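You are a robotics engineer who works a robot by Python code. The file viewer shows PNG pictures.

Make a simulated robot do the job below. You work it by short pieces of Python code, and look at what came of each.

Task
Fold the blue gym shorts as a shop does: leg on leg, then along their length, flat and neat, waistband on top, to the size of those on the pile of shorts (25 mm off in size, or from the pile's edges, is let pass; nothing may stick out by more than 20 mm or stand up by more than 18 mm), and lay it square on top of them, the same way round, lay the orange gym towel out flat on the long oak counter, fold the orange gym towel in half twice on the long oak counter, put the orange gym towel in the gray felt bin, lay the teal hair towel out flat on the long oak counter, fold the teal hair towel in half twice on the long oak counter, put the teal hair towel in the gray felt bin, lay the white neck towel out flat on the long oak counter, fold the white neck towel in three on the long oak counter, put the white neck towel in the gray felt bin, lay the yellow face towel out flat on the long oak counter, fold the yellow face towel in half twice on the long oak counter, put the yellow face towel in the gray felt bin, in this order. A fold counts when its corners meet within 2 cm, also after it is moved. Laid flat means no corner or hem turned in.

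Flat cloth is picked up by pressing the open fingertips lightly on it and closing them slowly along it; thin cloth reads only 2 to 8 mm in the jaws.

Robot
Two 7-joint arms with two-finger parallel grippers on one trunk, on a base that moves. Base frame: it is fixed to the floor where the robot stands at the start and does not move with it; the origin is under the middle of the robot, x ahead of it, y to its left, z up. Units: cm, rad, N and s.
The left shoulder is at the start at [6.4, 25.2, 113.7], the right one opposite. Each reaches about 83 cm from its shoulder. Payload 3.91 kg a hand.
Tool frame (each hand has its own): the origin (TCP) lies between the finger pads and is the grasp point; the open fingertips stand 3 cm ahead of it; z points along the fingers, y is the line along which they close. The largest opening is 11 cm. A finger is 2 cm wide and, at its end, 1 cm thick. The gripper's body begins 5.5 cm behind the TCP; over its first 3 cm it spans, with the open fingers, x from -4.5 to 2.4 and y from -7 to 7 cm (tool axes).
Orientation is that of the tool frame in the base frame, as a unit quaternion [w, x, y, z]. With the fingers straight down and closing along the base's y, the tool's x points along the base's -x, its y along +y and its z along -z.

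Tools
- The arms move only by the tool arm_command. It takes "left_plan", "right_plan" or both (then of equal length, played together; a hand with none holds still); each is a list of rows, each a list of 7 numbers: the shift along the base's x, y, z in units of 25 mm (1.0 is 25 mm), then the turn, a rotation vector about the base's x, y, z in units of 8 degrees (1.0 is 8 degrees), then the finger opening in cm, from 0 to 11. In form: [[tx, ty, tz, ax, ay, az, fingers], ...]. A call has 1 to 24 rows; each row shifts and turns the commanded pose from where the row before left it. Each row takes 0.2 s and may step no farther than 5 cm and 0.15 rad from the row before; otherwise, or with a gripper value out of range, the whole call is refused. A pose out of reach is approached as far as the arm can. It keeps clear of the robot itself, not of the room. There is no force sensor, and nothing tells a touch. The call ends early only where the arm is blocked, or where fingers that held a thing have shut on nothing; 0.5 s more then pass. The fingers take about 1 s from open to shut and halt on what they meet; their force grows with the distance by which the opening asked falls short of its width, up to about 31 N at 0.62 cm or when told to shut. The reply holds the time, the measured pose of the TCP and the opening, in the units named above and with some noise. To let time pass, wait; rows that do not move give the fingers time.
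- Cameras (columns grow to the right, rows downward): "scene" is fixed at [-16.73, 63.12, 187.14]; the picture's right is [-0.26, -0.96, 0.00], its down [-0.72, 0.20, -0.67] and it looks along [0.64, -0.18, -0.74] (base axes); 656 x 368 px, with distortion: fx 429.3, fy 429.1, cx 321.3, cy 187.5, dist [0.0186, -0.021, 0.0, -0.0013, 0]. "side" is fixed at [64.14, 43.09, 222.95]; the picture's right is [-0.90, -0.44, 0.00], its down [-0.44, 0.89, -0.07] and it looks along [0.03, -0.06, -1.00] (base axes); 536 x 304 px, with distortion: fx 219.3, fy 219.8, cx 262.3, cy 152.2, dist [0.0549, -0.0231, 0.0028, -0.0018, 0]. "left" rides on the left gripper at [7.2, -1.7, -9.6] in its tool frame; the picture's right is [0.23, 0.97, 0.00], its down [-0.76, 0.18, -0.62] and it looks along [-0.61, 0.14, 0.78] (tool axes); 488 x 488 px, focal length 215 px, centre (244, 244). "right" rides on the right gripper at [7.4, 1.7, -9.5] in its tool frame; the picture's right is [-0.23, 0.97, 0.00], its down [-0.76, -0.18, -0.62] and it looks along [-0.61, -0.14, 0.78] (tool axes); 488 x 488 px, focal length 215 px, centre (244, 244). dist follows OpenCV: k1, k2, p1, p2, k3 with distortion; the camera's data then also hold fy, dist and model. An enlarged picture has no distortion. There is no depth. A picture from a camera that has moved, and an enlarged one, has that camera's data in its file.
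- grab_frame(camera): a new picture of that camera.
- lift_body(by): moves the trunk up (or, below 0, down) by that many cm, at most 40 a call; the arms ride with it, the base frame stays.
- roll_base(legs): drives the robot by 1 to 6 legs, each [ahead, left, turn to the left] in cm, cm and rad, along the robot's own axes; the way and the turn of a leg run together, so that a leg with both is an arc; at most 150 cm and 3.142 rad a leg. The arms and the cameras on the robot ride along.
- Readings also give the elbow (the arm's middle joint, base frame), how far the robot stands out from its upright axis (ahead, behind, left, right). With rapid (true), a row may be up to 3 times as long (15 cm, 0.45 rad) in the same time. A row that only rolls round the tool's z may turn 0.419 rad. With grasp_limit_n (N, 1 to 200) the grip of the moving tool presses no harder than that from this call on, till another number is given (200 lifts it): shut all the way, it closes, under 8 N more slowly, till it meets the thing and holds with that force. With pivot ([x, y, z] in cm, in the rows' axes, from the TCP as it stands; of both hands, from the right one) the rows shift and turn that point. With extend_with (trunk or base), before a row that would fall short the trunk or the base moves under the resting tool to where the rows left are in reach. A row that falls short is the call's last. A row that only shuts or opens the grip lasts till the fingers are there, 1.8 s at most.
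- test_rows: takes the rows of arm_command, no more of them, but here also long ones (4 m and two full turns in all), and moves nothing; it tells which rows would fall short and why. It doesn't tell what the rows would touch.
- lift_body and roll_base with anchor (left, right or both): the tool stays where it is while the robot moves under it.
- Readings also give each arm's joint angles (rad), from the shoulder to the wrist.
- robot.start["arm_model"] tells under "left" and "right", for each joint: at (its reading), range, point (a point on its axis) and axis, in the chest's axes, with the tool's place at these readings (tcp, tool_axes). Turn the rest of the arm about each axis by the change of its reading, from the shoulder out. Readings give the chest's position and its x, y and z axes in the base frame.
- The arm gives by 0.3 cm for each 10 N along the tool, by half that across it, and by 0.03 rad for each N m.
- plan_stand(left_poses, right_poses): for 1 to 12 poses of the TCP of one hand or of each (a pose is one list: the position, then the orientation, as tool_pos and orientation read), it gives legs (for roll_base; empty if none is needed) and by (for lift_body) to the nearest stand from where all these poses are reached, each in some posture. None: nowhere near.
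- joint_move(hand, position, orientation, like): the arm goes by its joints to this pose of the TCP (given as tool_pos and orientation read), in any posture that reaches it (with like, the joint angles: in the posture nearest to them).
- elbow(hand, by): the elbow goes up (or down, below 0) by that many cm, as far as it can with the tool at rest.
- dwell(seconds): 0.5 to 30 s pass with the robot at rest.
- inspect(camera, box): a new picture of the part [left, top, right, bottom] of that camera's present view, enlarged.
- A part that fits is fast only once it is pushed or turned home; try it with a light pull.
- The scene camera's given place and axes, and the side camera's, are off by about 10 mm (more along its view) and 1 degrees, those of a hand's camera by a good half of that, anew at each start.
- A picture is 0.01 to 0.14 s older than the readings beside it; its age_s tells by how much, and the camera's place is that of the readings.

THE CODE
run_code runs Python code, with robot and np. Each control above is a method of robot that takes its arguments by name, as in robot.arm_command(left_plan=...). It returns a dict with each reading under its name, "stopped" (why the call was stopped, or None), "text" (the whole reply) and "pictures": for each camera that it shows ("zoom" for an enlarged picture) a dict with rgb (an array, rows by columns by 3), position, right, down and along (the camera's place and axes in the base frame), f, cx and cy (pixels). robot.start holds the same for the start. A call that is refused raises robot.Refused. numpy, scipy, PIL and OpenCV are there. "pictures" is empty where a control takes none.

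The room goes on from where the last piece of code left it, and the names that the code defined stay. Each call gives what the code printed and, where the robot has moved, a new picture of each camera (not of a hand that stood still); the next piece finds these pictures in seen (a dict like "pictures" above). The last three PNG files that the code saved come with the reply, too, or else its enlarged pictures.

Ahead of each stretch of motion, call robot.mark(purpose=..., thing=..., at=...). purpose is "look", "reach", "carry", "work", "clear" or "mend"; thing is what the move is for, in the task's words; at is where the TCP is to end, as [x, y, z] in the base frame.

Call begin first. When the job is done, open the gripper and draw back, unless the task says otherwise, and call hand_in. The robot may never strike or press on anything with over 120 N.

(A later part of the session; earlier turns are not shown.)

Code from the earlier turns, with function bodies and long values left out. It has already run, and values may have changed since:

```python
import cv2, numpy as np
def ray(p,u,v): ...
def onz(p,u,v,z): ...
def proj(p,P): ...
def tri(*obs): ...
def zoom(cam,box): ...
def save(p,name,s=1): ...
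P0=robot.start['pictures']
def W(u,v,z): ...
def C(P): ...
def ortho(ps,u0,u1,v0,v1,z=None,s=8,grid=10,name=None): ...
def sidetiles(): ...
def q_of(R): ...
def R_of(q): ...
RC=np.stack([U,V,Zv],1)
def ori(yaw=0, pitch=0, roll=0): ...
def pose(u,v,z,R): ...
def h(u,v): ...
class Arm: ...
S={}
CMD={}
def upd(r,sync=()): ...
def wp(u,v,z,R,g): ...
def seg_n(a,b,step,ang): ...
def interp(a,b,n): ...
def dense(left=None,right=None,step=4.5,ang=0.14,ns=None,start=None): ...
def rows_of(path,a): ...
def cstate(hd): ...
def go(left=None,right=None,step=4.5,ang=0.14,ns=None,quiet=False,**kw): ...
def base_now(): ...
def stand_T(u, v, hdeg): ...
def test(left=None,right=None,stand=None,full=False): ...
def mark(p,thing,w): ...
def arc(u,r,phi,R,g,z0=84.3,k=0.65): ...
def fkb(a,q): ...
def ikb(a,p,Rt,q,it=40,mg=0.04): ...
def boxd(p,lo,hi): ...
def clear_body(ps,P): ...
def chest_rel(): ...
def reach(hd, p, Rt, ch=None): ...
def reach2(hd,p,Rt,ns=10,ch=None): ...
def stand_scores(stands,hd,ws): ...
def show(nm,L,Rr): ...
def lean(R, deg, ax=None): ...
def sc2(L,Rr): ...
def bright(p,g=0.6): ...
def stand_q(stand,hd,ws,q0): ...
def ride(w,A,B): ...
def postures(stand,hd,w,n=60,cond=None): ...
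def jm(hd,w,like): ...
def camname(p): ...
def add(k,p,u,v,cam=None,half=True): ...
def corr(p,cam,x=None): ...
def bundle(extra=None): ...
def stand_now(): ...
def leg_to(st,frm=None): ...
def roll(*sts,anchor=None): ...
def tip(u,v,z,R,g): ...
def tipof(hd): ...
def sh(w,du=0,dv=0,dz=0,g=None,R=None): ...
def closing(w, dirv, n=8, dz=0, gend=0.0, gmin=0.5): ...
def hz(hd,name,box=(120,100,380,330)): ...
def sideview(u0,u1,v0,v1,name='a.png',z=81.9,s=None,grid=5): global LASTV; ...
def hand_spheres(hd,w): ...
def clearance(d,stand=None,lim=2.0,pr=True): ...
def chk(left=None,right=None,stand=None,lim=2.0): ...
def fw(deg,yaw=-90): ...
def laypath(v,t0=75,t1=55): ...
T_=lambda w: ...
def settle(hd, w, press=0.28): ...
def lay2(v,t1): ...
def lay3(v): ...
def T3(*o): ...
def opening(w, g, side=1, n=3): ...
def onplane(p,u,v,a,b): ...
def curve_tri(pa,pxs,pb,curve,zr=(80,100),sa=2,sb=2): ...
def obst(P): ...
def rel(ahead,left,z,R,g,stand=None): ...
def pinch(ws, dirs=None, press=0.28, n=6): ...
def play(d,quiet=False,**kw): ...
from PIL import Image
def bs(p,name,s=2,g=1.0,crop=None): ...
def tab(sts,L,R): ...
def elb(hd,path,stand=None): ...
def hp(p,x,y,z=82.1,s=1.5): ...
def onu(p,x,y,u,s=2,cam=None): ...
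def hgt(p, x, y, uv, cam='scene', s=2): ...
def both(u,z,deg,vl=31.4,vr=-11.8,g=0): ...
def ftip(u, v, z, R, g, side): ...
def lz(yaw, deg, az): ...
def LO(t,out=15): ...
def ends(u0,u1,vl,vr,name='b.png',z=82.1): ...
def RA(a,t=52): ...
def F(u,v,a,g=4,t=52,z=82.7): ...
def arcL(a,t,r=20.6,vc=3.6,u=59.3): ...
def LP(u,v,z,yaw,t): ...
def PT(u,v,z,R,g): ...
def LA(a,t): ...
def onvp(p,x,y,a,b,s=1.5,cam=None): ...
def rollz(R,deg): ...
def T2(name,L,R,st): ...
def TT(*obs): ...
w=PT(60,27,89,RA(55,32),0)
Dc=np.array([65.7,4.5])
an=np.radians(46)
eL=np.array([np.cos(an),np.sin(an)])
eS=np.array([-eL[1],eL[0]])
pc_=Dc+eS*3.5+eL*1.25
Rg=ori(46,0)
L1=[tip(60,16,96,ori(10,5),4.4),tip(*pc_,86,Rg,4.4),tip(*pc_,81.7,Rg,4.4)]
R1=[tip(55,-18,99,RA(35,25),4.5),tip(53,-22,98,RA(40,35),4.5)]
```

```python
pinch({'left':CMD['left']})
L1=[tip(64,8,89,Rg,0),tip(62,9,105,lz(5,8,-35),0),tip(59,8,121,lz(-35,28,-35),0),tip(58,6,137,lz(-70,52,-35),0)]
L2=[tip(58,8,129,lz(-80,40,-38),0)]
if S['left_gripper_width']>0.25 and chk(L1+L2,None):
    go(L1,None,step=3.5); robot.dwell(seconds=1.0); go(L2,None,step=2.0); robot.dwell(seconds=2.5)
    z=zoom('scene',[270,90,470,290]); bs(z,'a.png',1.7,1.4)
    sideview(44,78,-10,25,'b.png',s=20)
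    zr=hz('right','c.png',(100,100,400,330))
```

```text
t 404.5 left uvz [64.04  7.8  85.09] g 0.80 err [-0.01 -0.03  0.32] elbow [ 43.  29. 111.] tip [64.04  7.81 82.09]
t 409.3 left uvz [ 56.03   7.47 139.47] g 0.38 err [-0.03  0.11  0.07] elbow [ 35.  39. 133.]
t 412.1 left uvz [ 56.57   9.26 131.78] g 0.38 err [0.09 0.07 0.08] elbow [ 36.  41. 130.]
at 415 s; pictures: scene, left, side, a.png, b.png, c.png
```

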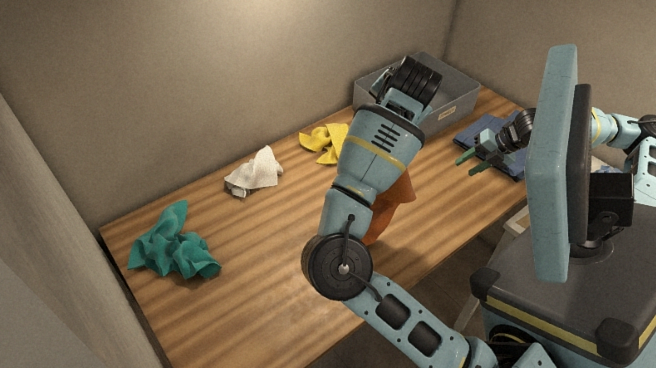

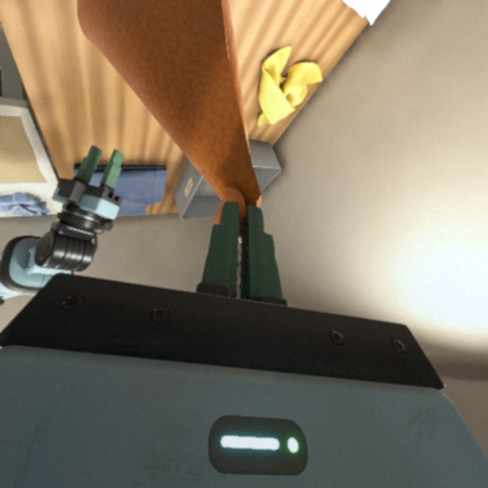

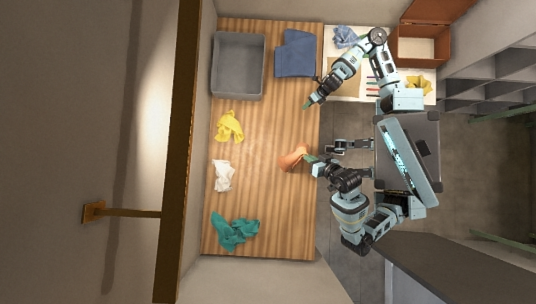

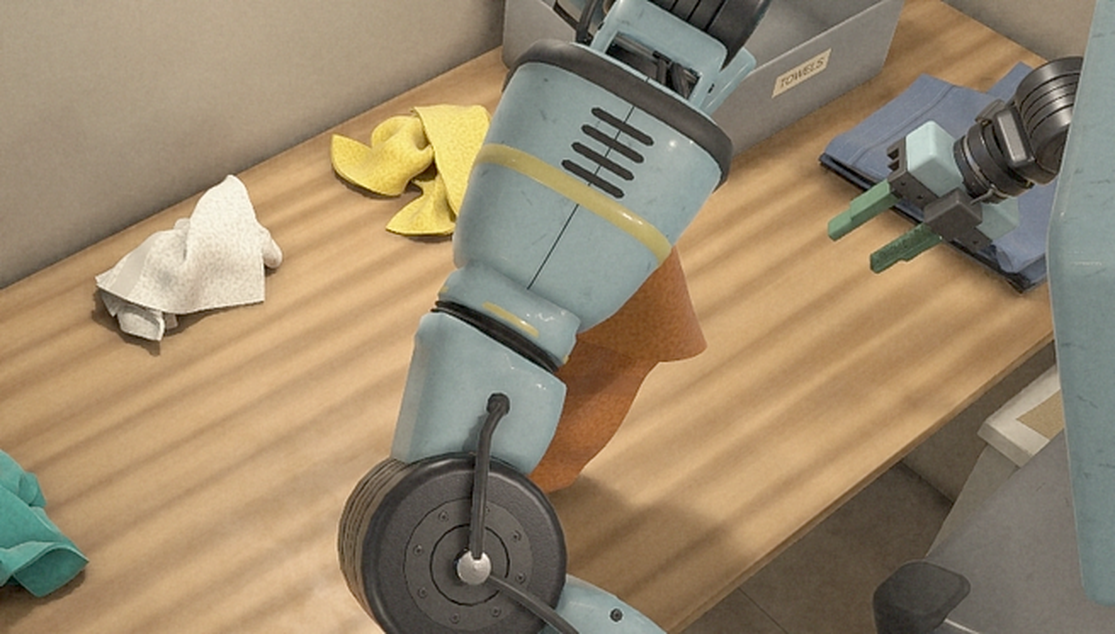

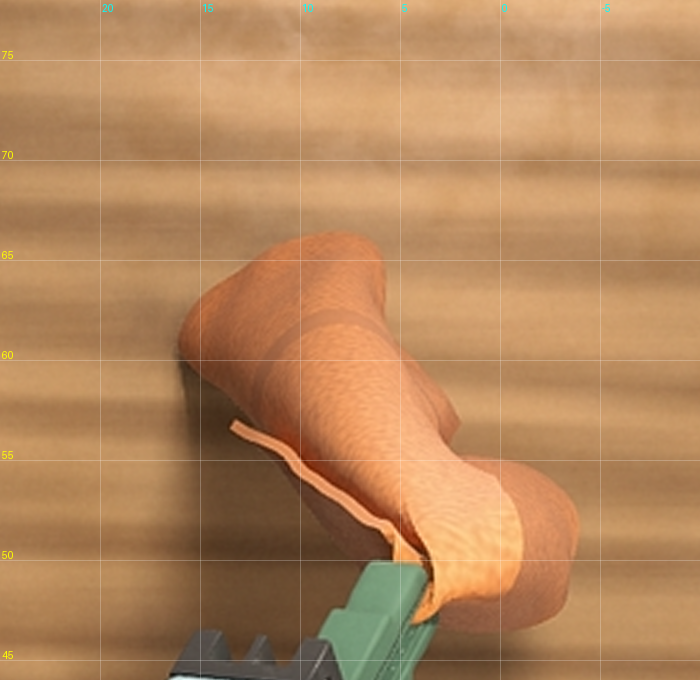

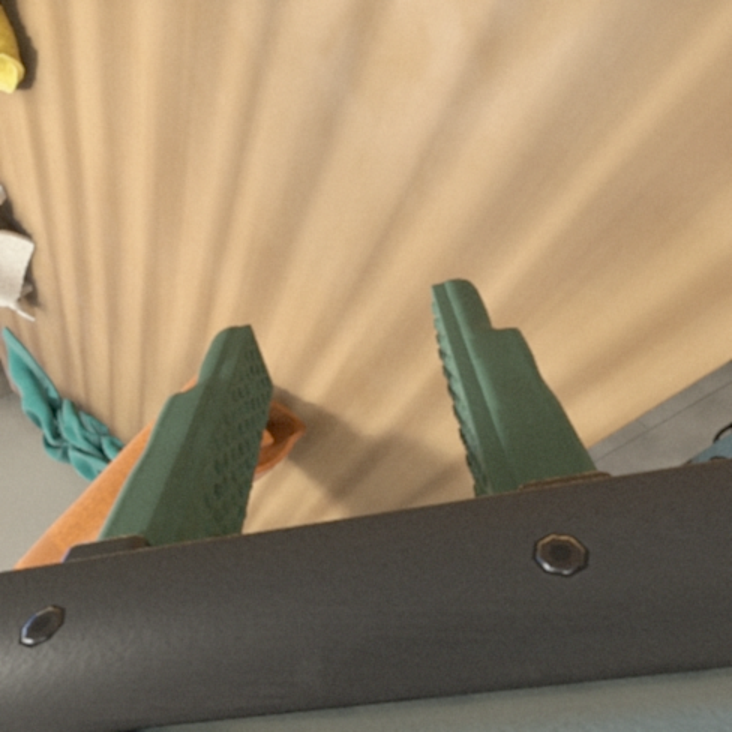

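```python
R1=[tip(50,-10,91,ori(55,60),4.5)]
if chk(None,R1):
    mark('reach','orange gym towel',R1[-1]); go(None,R1)
    zr=hz('right','c.png',(80,0,420,300))
```

```text
t 418.7 right uvz [ 48.49 -12.24  93.29] g 4.48 err [-0.02 -0.11  0.05] elbow [ 25. -52. 108.]
at 419 s; pictures: scene, right, side, c.png
```

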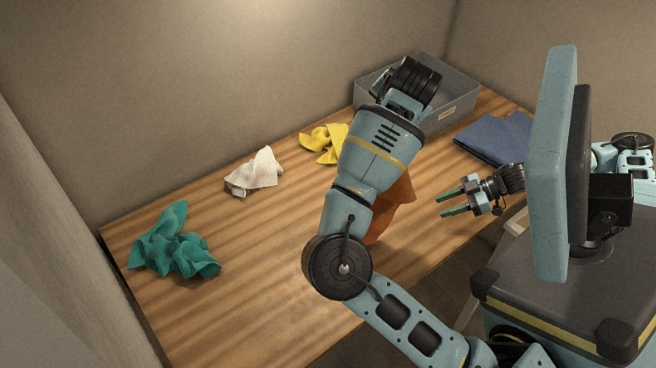

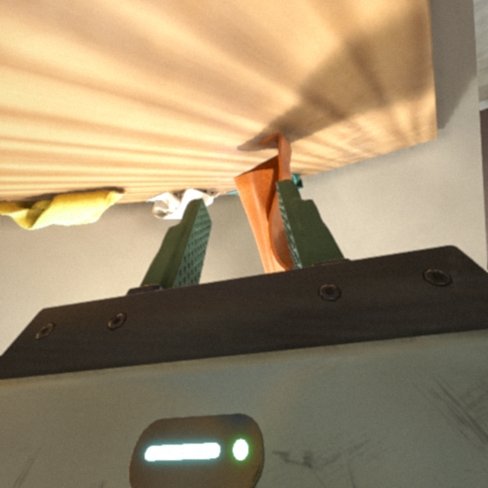

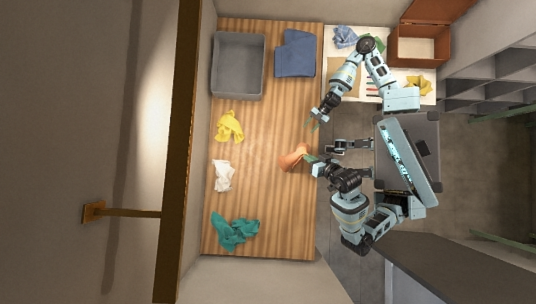

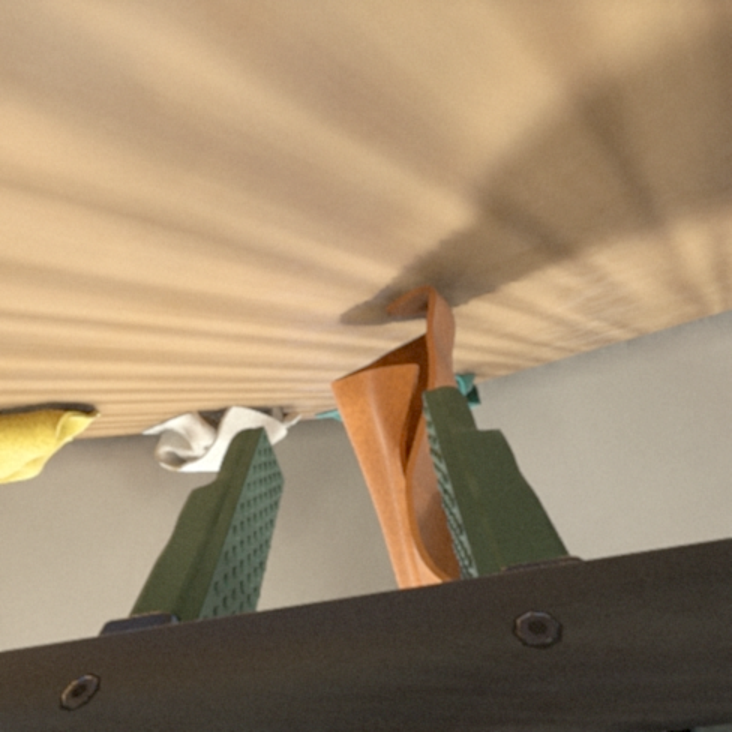

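```python
zc=zoom('right',[200,120,350,275]); 
a=np.clip(255*(zc['rgb']/255.)**(1/1.1),0,255).astype(np.uint8); Image.fromarray(a[::-1,::-1]).resize((976,976),Image.LANCZOS).save('a.png')
zs=zoom('scene',[345,170,425,255]); bs(zs,'b.png',1.5,1.5)
sideview(44,72,-8,20,'c.png',s=25,z=90)
```

```text
at 419 s; pictures: a.png, b.png, c.png
```

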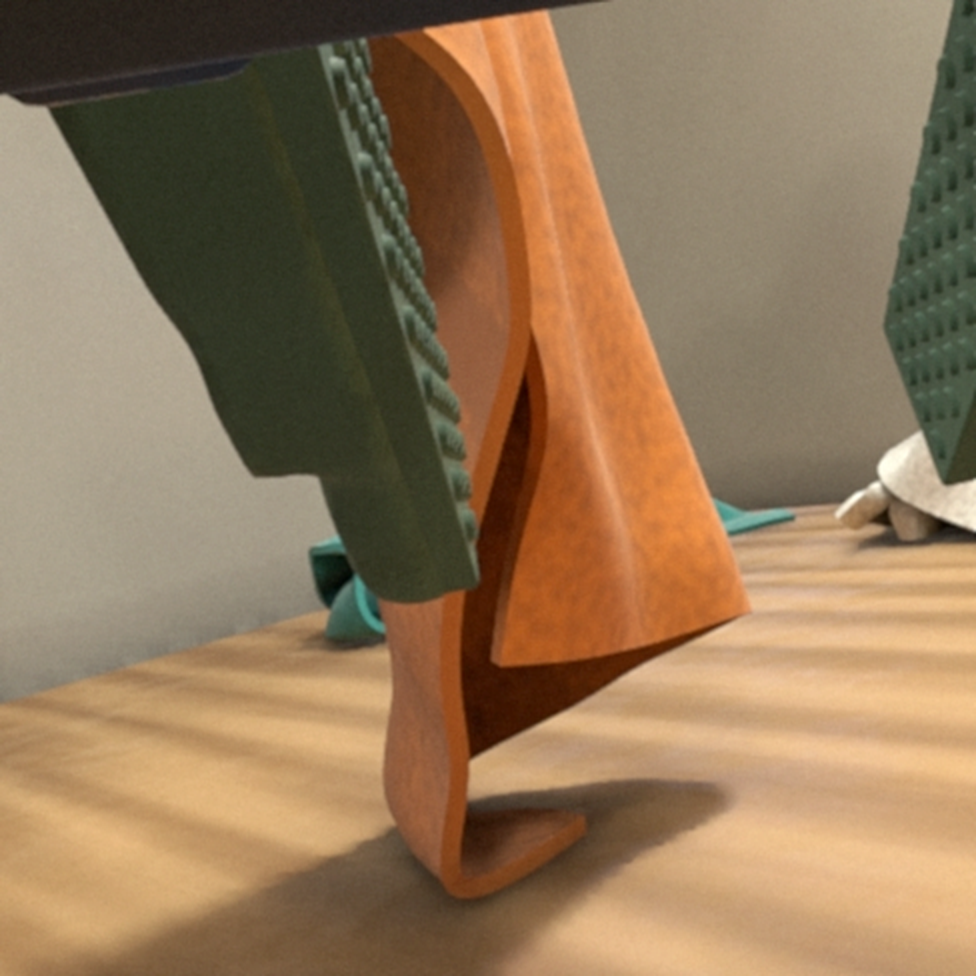

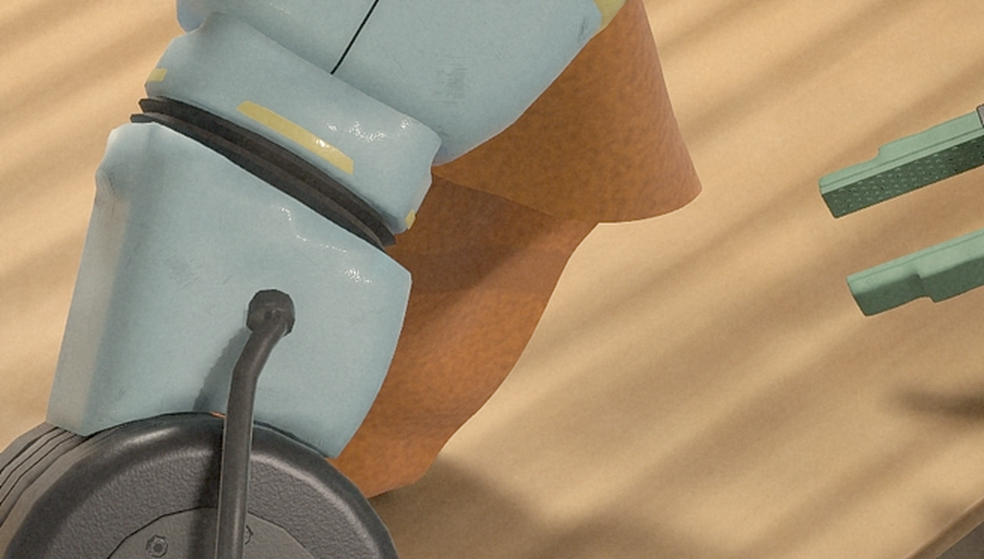

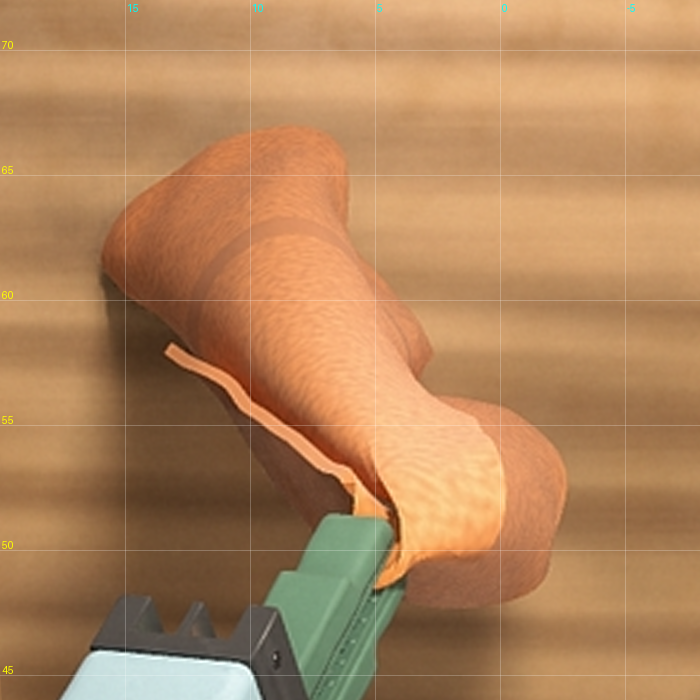

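```python
def hg2(p,cam,x,y,uv,s):
    o1,d1=ray(corr(p,cam),(x+.5)/s-.5,(y+.5)/s-.5)
    o2=np.array(LASTV['tiles'][0]['position']); d2=W(*uv,LASTV['z'])-o2; d2/=np.linalg.norm(d2); d1=d1/np.linalg.norm(d1)
    t=np.linalg.lstsq(np.stack([d1,-d2],1),o2-o1,rcond=None)[0]; a=o1+t[0]*d1;b=o2+t[1]*d2
    return C((a+b)/2).round(1),round(float(np.linalg.norm(a-b)),2)
print(zc['rgb'].shape)
def rr(x,y):
    o,d=ray(corr(zc,'right'),(975-x+.5)/2-.5,(975-y+.5)/2-.5); o=C(o); d=np.array(d)@RC; d/=np.linalg.norm(d); return o,d
for nm,xy in (('corner',(495,665)),('edge up',(545,400)),('fold',(750,610)),('far edge low',(460,700)),('far edge mid',(500,430)),('tip',(585,822))):
    o,d=rr(*xy); print(nm,[ (o+d*(v-o[1])/d[1]).round(1).tolist() for v in (1,3,5,7,9)])
```

```text
(488, 488, 3)
corner [[54.1, 1.0, 87.6], [55.4, 3.0, 87.2], [56.6, 5.0, 86.8], [57.9, 7.0, 86.3], [59.1, 9.0, 85.9]]
edge up [[56.3, 1.0, 92.0], [57.7, 3.0, 92.0], [59.2, 5.0, 92.0], [60.6, 7.0, 92.0], [62.1, 9.0, 91.9]]
fold [[60.4, 1.0, 86.8], [62.3, 3.0, 86.3], [64.1, 5.0, 85.9], [65.9, 7.0, 85.4], [67.8, 9.0, 84.9]]
far edge low [[53.3, 1.0, 87.2], [54.5, 3.0, 86.8], [55.6, 5.0, 86.3], [56.8, 7.0, 85.9], [58.0, 9.0, 85.4]]
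far edge mid [[55.1, 1.0, 91.6], [56.5, 3.0, 91.6], [57.8, 5.0, 91.5], [59.2, 7.0, 91.5], [60.5, 9.0, 91.4]]
tip [[55.4, 1.0, 84.4], [56.7, 3.0, 83.7], [58.1, 5.0, 83.0], [59.5, 7.0, 82.3], [60.8, 9.0, 81.5]]
at 419 s; pictures: none, as the robot has not moved
```

```python
R1=[tip(51,1.0,88.5,ori(22,60),4.0)]; L1=[sh(CMD['left'],dz=2.5)]
if chk(L1,R1):
    go(L1,R1,step=3); robot.dwell(seconds=1.0)
    def upright(hd,box,name):
        p=zoom(hd,box); a=np.clip(255*(p['rgb']/255.)**(1/1.1),0,255).astype(np.uint8); Image.fromarray(a[::-1,::-1]).resize((976,976),Image.LANCZOS).save(name); return p
    zc=upright('right',[140,60,360,280],'a.png')
    sideview(44,72,-8,20,'c.png',s=25,z=90)
```

```text
t 420.3 left uvz [ 56.54   9.25 134.26] g 0.38 err [0.06 0.06 0.06] elbow [ 36.  40. 131.]
t 420.3 right uvz [ 4.858e+01 -8.000e-02  9.076e+01] g 4.18 err [-0.01 -0.11  0.02] elbow [ 34. -36.  93.]
at 421 s; pictures: scene, right, left, side, a.png, c.png
```

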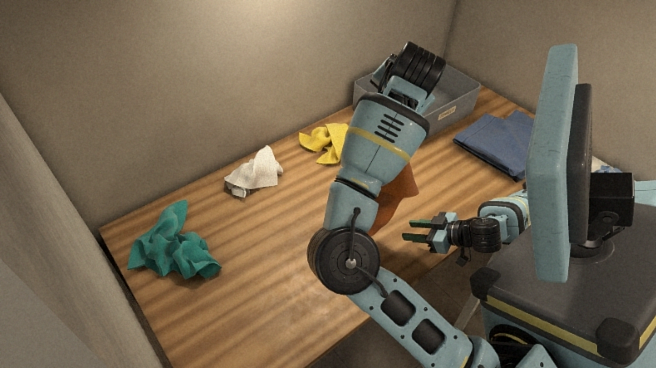

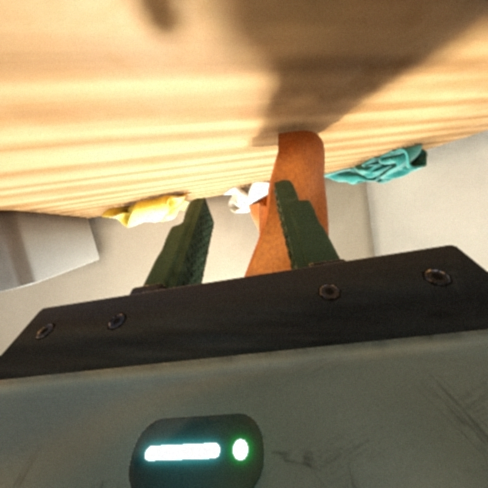

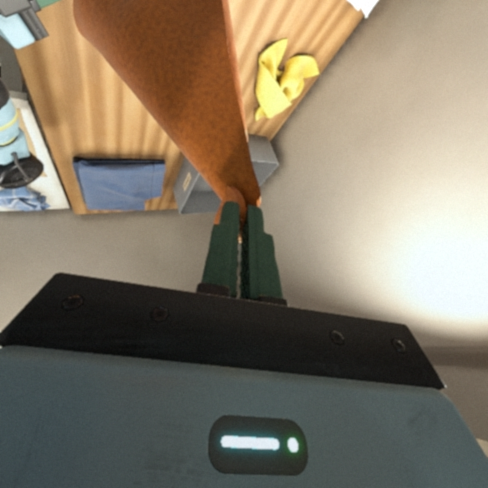

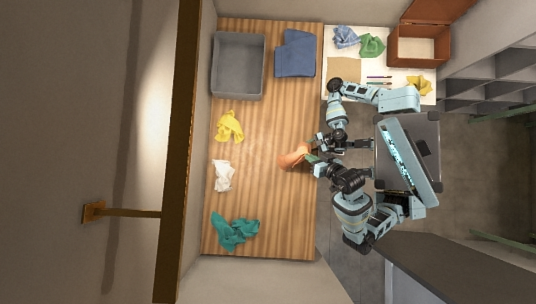

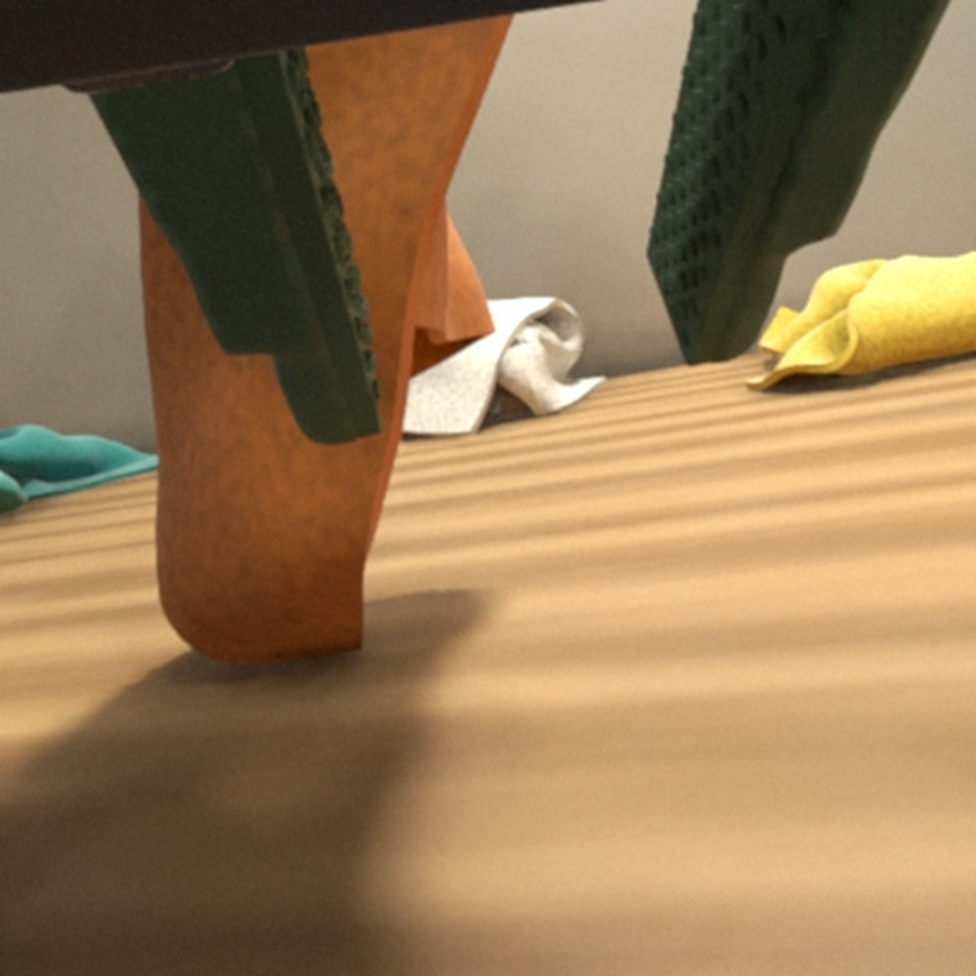

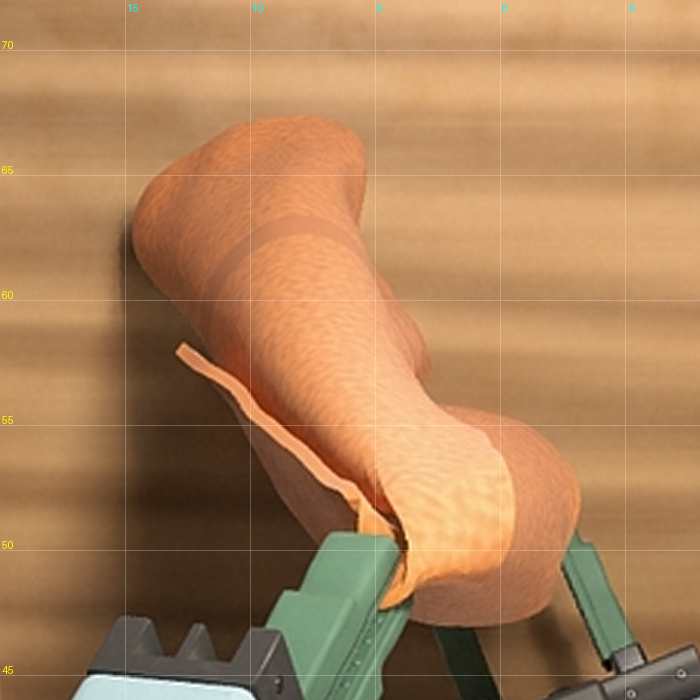

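```python
import inspect as _i
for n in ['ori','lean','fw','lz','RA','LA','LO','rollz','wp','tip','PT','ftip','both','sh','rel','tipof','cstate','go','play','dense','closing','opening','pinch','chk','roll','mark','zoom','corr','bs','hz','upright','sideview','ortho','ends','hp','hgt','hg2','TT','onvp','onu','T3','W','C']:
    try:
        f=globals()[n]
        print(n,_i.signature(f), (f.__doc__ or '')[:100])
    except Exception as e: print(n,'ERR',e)
print(S.keys() if hasattr(S,'keys') else S)
print(cstate('left'),cstate('right'))
```

```text
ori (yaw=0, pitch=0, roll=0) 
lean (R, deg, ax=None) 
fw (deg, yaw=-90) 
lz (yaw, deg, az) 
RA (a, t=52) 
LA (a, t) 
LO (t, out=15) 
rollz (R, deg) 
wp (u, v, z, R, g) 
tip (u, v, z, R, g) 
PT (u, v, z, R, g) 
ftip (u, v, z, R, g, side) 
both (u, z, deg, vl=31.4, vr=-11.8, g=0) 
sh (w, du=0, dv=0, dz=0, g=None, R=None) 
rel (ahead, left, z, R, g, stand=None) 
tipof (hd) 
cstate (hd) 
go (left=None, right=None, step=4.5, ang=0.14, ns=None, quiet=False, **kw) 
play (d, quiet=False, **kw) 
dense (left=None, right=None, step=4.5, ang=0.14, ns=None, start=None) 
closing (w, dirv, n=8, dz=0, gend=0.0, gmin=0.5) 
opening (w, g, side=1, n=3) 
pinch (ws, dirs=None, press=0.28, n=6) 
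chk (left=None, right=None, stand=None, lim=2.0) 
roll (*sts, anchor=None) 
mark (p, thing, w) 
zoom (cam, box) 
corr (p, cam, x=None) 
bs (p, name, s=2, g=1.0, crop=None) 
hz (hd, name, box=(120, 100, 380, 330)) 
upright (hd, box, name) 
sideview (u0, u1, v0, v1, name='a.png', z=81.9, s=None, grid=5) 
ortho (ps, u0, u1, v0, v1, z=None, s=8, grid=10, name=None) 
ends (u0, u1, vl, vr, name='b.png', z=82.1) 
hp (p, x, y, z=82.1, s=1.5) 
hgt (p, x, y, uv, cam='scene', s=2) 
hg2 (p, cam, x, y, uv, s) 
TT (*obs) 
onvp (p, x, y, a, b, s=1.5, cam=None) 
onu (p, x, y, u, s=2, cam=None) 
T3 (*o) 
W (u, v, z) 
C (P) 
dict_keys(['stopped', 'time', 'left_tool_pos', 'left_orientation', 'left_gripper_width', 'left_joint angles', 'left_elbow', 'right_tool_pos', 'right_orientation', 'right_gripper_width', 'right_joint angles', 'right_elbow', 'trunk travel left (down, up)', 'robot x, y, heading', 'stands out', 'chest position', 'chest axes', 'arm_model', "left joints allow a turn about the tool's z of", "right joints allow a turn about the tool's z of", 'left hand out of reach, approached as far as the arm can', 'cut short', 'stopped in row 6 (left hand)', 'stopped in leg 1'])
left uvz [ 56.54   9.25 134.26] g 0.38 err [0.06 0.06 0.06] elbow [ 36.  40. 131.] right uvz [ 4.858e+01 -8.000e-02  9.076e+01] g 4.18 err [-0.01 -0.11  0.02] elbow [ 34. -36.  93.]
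at 421 s; pictures: none, as the robot has not moved
```

```python
from PIL import Image
import cv2
ps={}
for c in ['scene','side','left','right']:
    r=robot.grab_frame(camera=c); ps[c]=r['pictures'][c]
def big(p,s=2): return cv2.resize(p['rgb'],None,fx=s,fy=s,interpolation=cv2.INTER_CUBIC)
Image.fromarray(big(ps['scene'])).save('a.png')
Image.fromarray(big(ps['right'],2)).save('b.png')
Image.fromarray(big(ps['side'],2)).save('c.png')
```

```text
at 421 s; pictures: a.png, b.png, c.png
```

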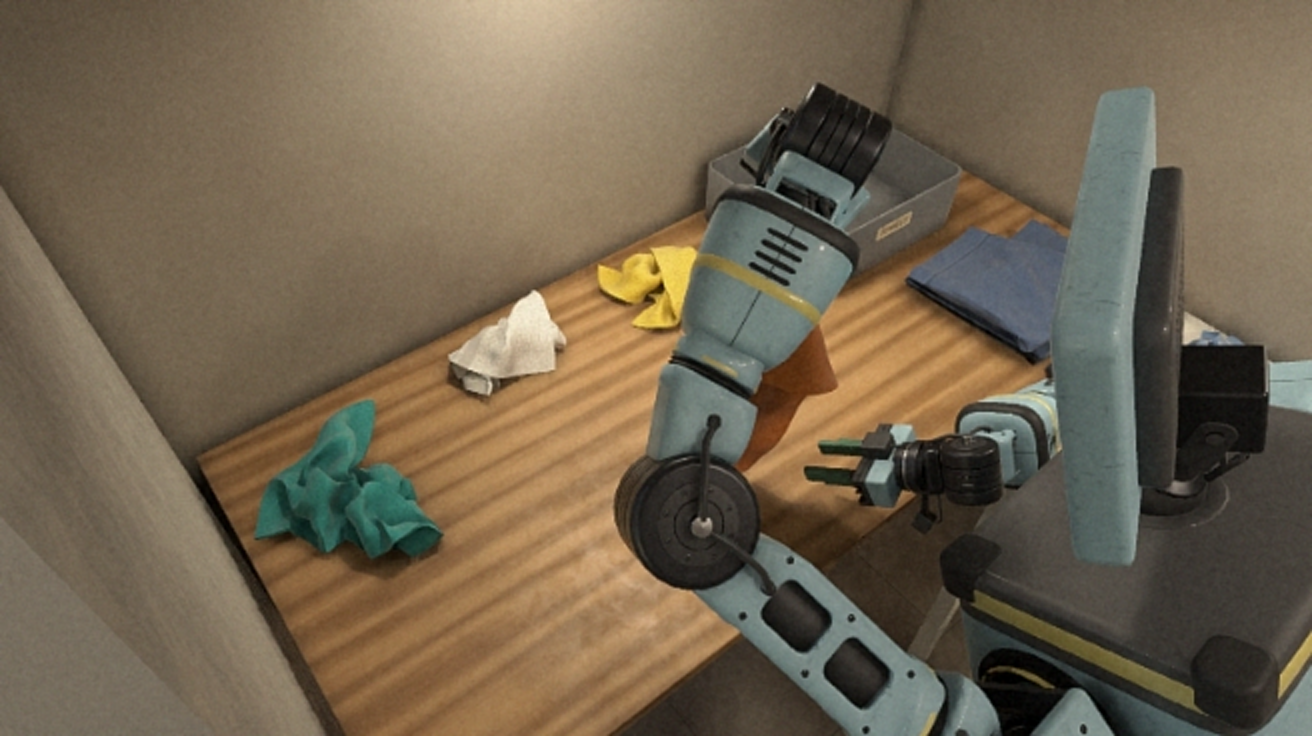

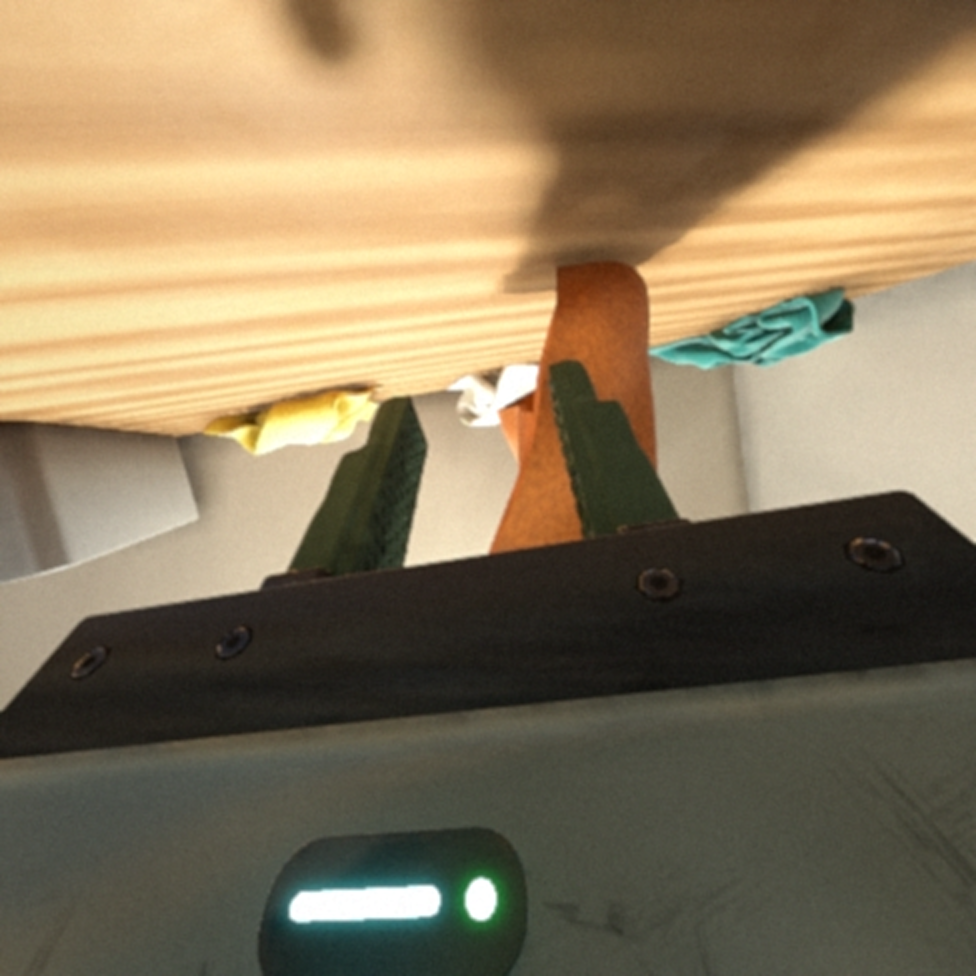

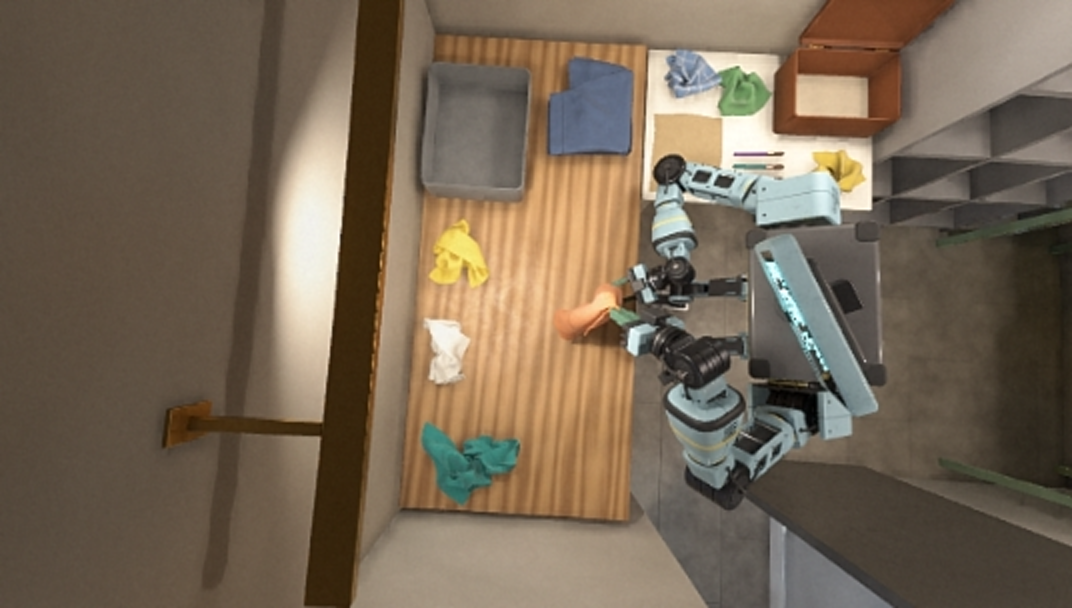

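```python
p1=upright('right',(190,100,370,290),'a.png')
p2=zoom('scene',(355,150,435,250)); bs(p2,'b.png',2,0.7)
p3=zoom('left',(60,20,440,400)); bs(p3,'c.png',2,0.8)
print(p2['rgb'].shape,p3['rgb'].shape)
```

```text
(373, 656, 3) (488, 488, 3)
at 421 s; pictures: a.png, b.png, c.png
```

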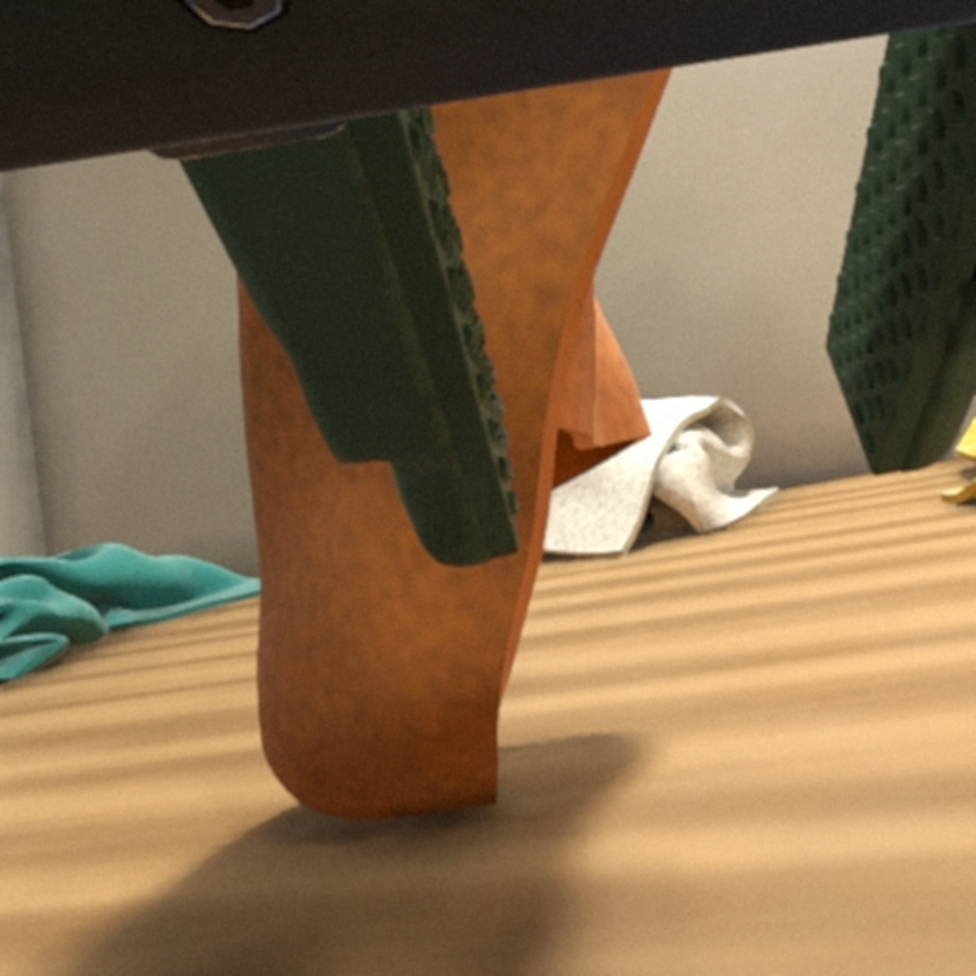

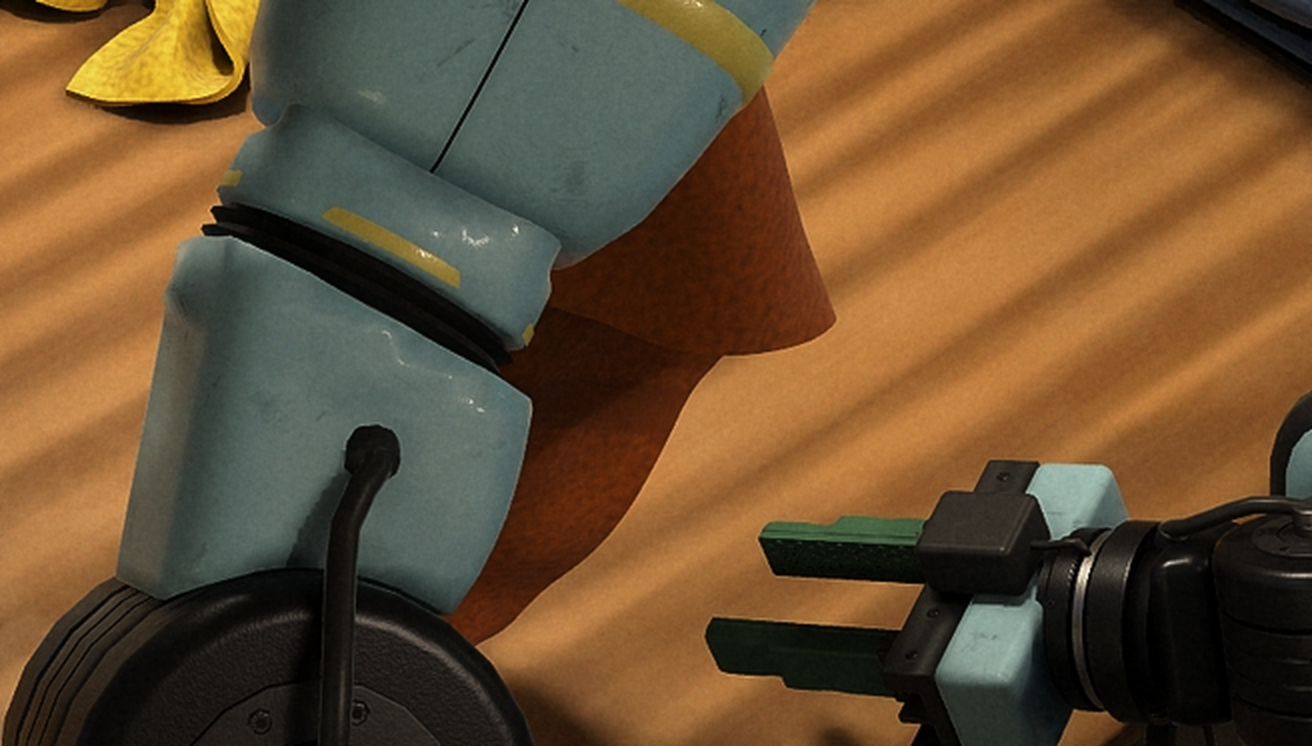

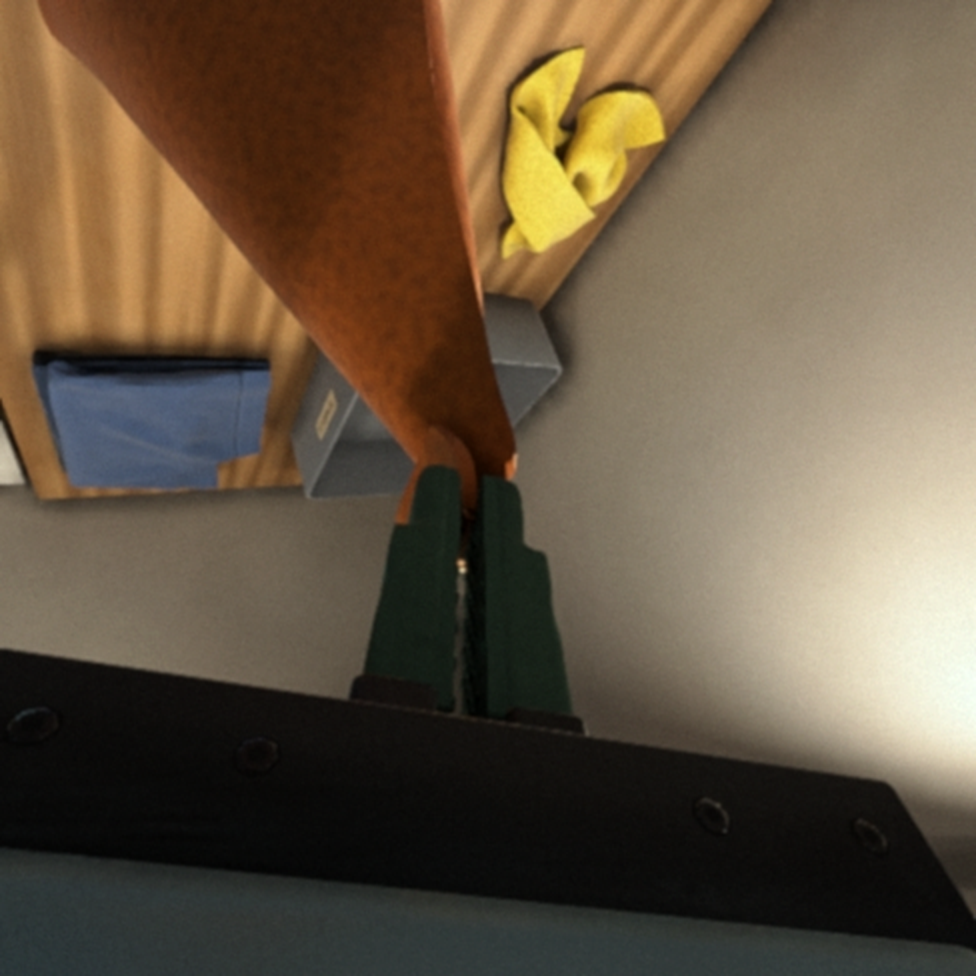

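```python
def uray(p,x,y,cam='right'):
    # px in the upright (rotated, 2x) picture
    o,d=ray(corr(p,cam),487-((x+.5)/2-.5),487-((y+.5)/2-.5)); return C(o),np.array(d)@RC
def upz(p,x,y,z,cam='right'):
    o,d=uray(p,x,y,cam); return (o+d*(z-o[2])/d[2]).round(1)
def upu(p,x,y,u,cam='right'):
    o,d=uray(p,x,y,cam); return (o+d*(u-o[0])/d[0]).round(1)
print('cam',uray(p1,0,0)[0])
for xy in[(497,803),(340,818),(265,750)]: print(xy,upz(p1,*xy,81.9))
for xy in[(500,700),(545,545),(555,430),(595,280),(668,70)]: print('edge',xy,[upu(p1,*xy,u).tolist() for u in(55,57)])
for xy in[(593,447),(557,432),(650,435),(595,295)]: print('flap',xy,[upu(p1,*xy,u).tolist() for u in(59,62,66)])
print('fingers',upu(p1,515,550,50.2),upu(p1,875,470,51.8))
t=sideview(45,80,-10,25,'a.png',z=89)
```

```text
cam [37.58680658 -2.78851683 89.56487449]
(497, 803) [59.2  8.6 81.9]
(340, 818) [59.3 12.3 81.9]
(265, 750) [65.  18.2 81.9]
edge (500, 700) [[55.0, 6.0, 85.0], [57.0, 7.0, 84.5]]
edge (545, 545) [[55.0, 4.7, 87.3], [57.0, 5.6, 87.1]]
edge (555, 430) [[55.0, 4.2, 89.1], [57.0, 5.0, 89.1]]
edge (595, 280) [[55.0, 3.0, 91.4], [57.0, 3.6, 91.7]]
edge (668, 70) [[55.0, 1.0, 94.6], [57.0, 1.5, 95.2]]
flap (593, 447) [[59.0, 5.0, 88.6], [62.0, 6.1, 88.4], [66.0, 7.6, 88.2]]
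flap (557, 432) [[59.0, 5.7, 89.0], [62.0, 6.9, 88.9], [66.0, 8.5, 88.8]]
flap (650, 435) [[59.0, 3.8, 88.6], [62.0, 4.7, 88.5], [66.0, 5.9, 88.3]]
flap (595, 295) [[59.0, 4.4, 91.6], [62.0, 5.4, 91.9], [66.0, 6.7, 92.2]]
fingers [50.2  3.  87.9] [51.8 -1.2 88. ]
at 421 s; pictures: a.png
```

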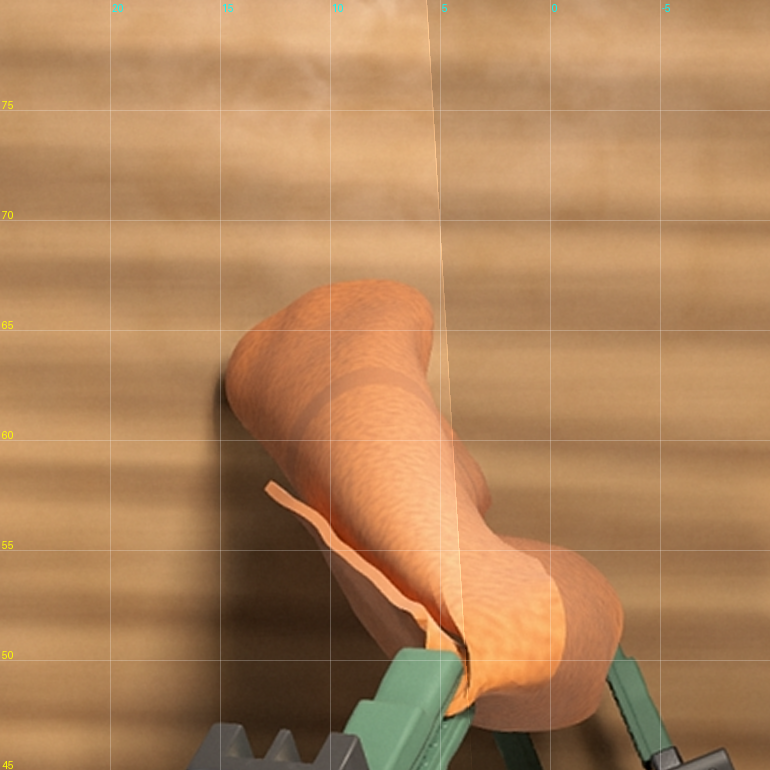

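```python
p3=zoom('left',(0,0,300,300)); bs(p3,'a.png',2,1.5)
cs=proj(P0['side'],np.array([W(58,8,131),W(66,8,89),W(55,-3,100),W(60,15,89)])); print(cs)
p4=zoom('side',(270,135,322,178)); bs(p4,'b.png',2.2,0.8); print(p4['rgb'].shape)
```

```text
[[305.70397488 153.27488872]
 [279.03332177 156.75754881]
 [301.09087512 137.56887842]
 [288.24310223 168.87487744]]
(306, 536, 3)
at 421 s; pictures: a.png, b.png
```

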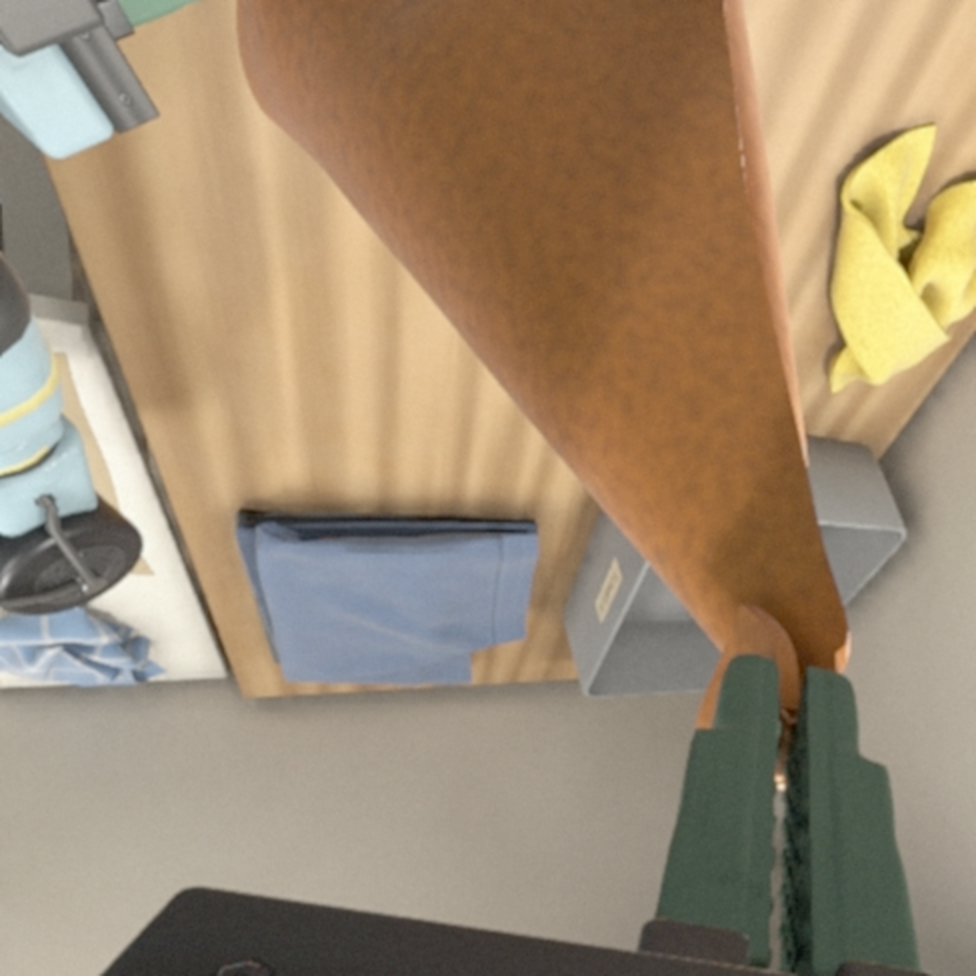

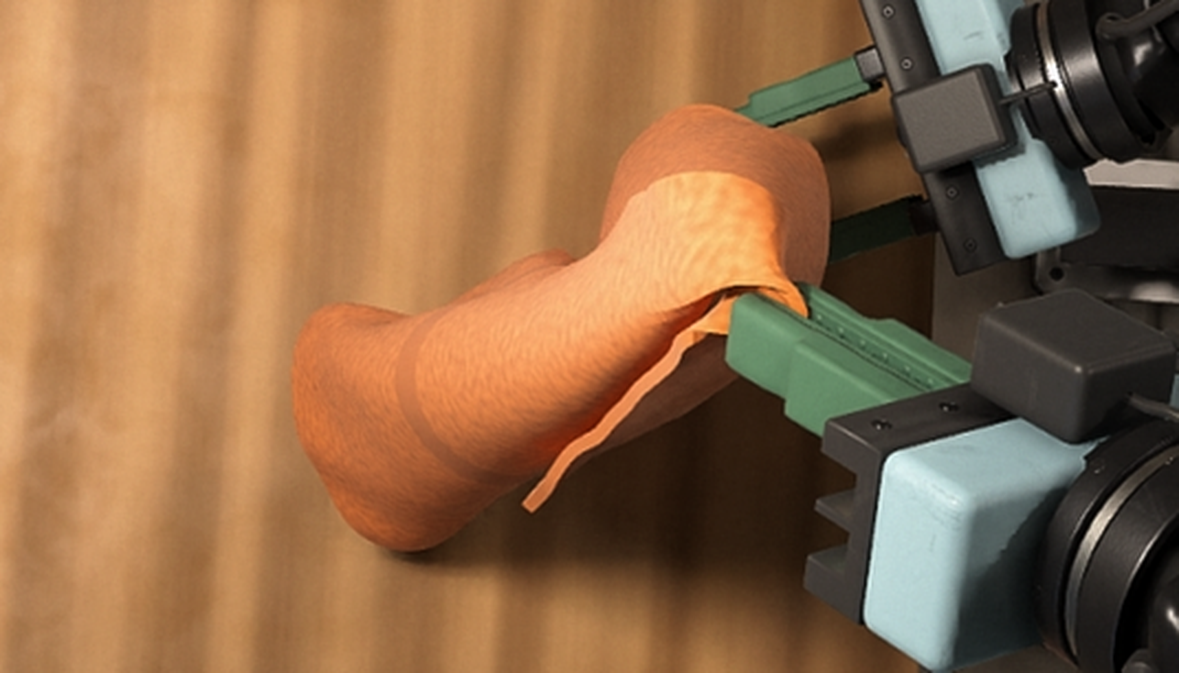

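```python
R=[ftip(54,1.5,86.3,ori(28,58),4.2,1),ftip(60.3,5.2,85.7,ori(28,58),4.2,1),ftip(60.3,8.3,85.7,ori(16,58),4.2,1)]
if chk(None,R):
    mark('reach','orange gym towel',R[-1])
    go(None,R,step=[2.5,2.0,1.0])
    p1=upright('right',(170,100,370,300),'a.png')
    t=sideview(45,80,-10,25,'b.png',z=89)
```

```text
t 423.9 right uvz [58.47  5.51 87.29] g 4.18 err [ 0.03 -0.07  0.  ] elbow [ 37. -29.  93.]
at 425 s; pictures: scene, right, side, a.png, b.png
```

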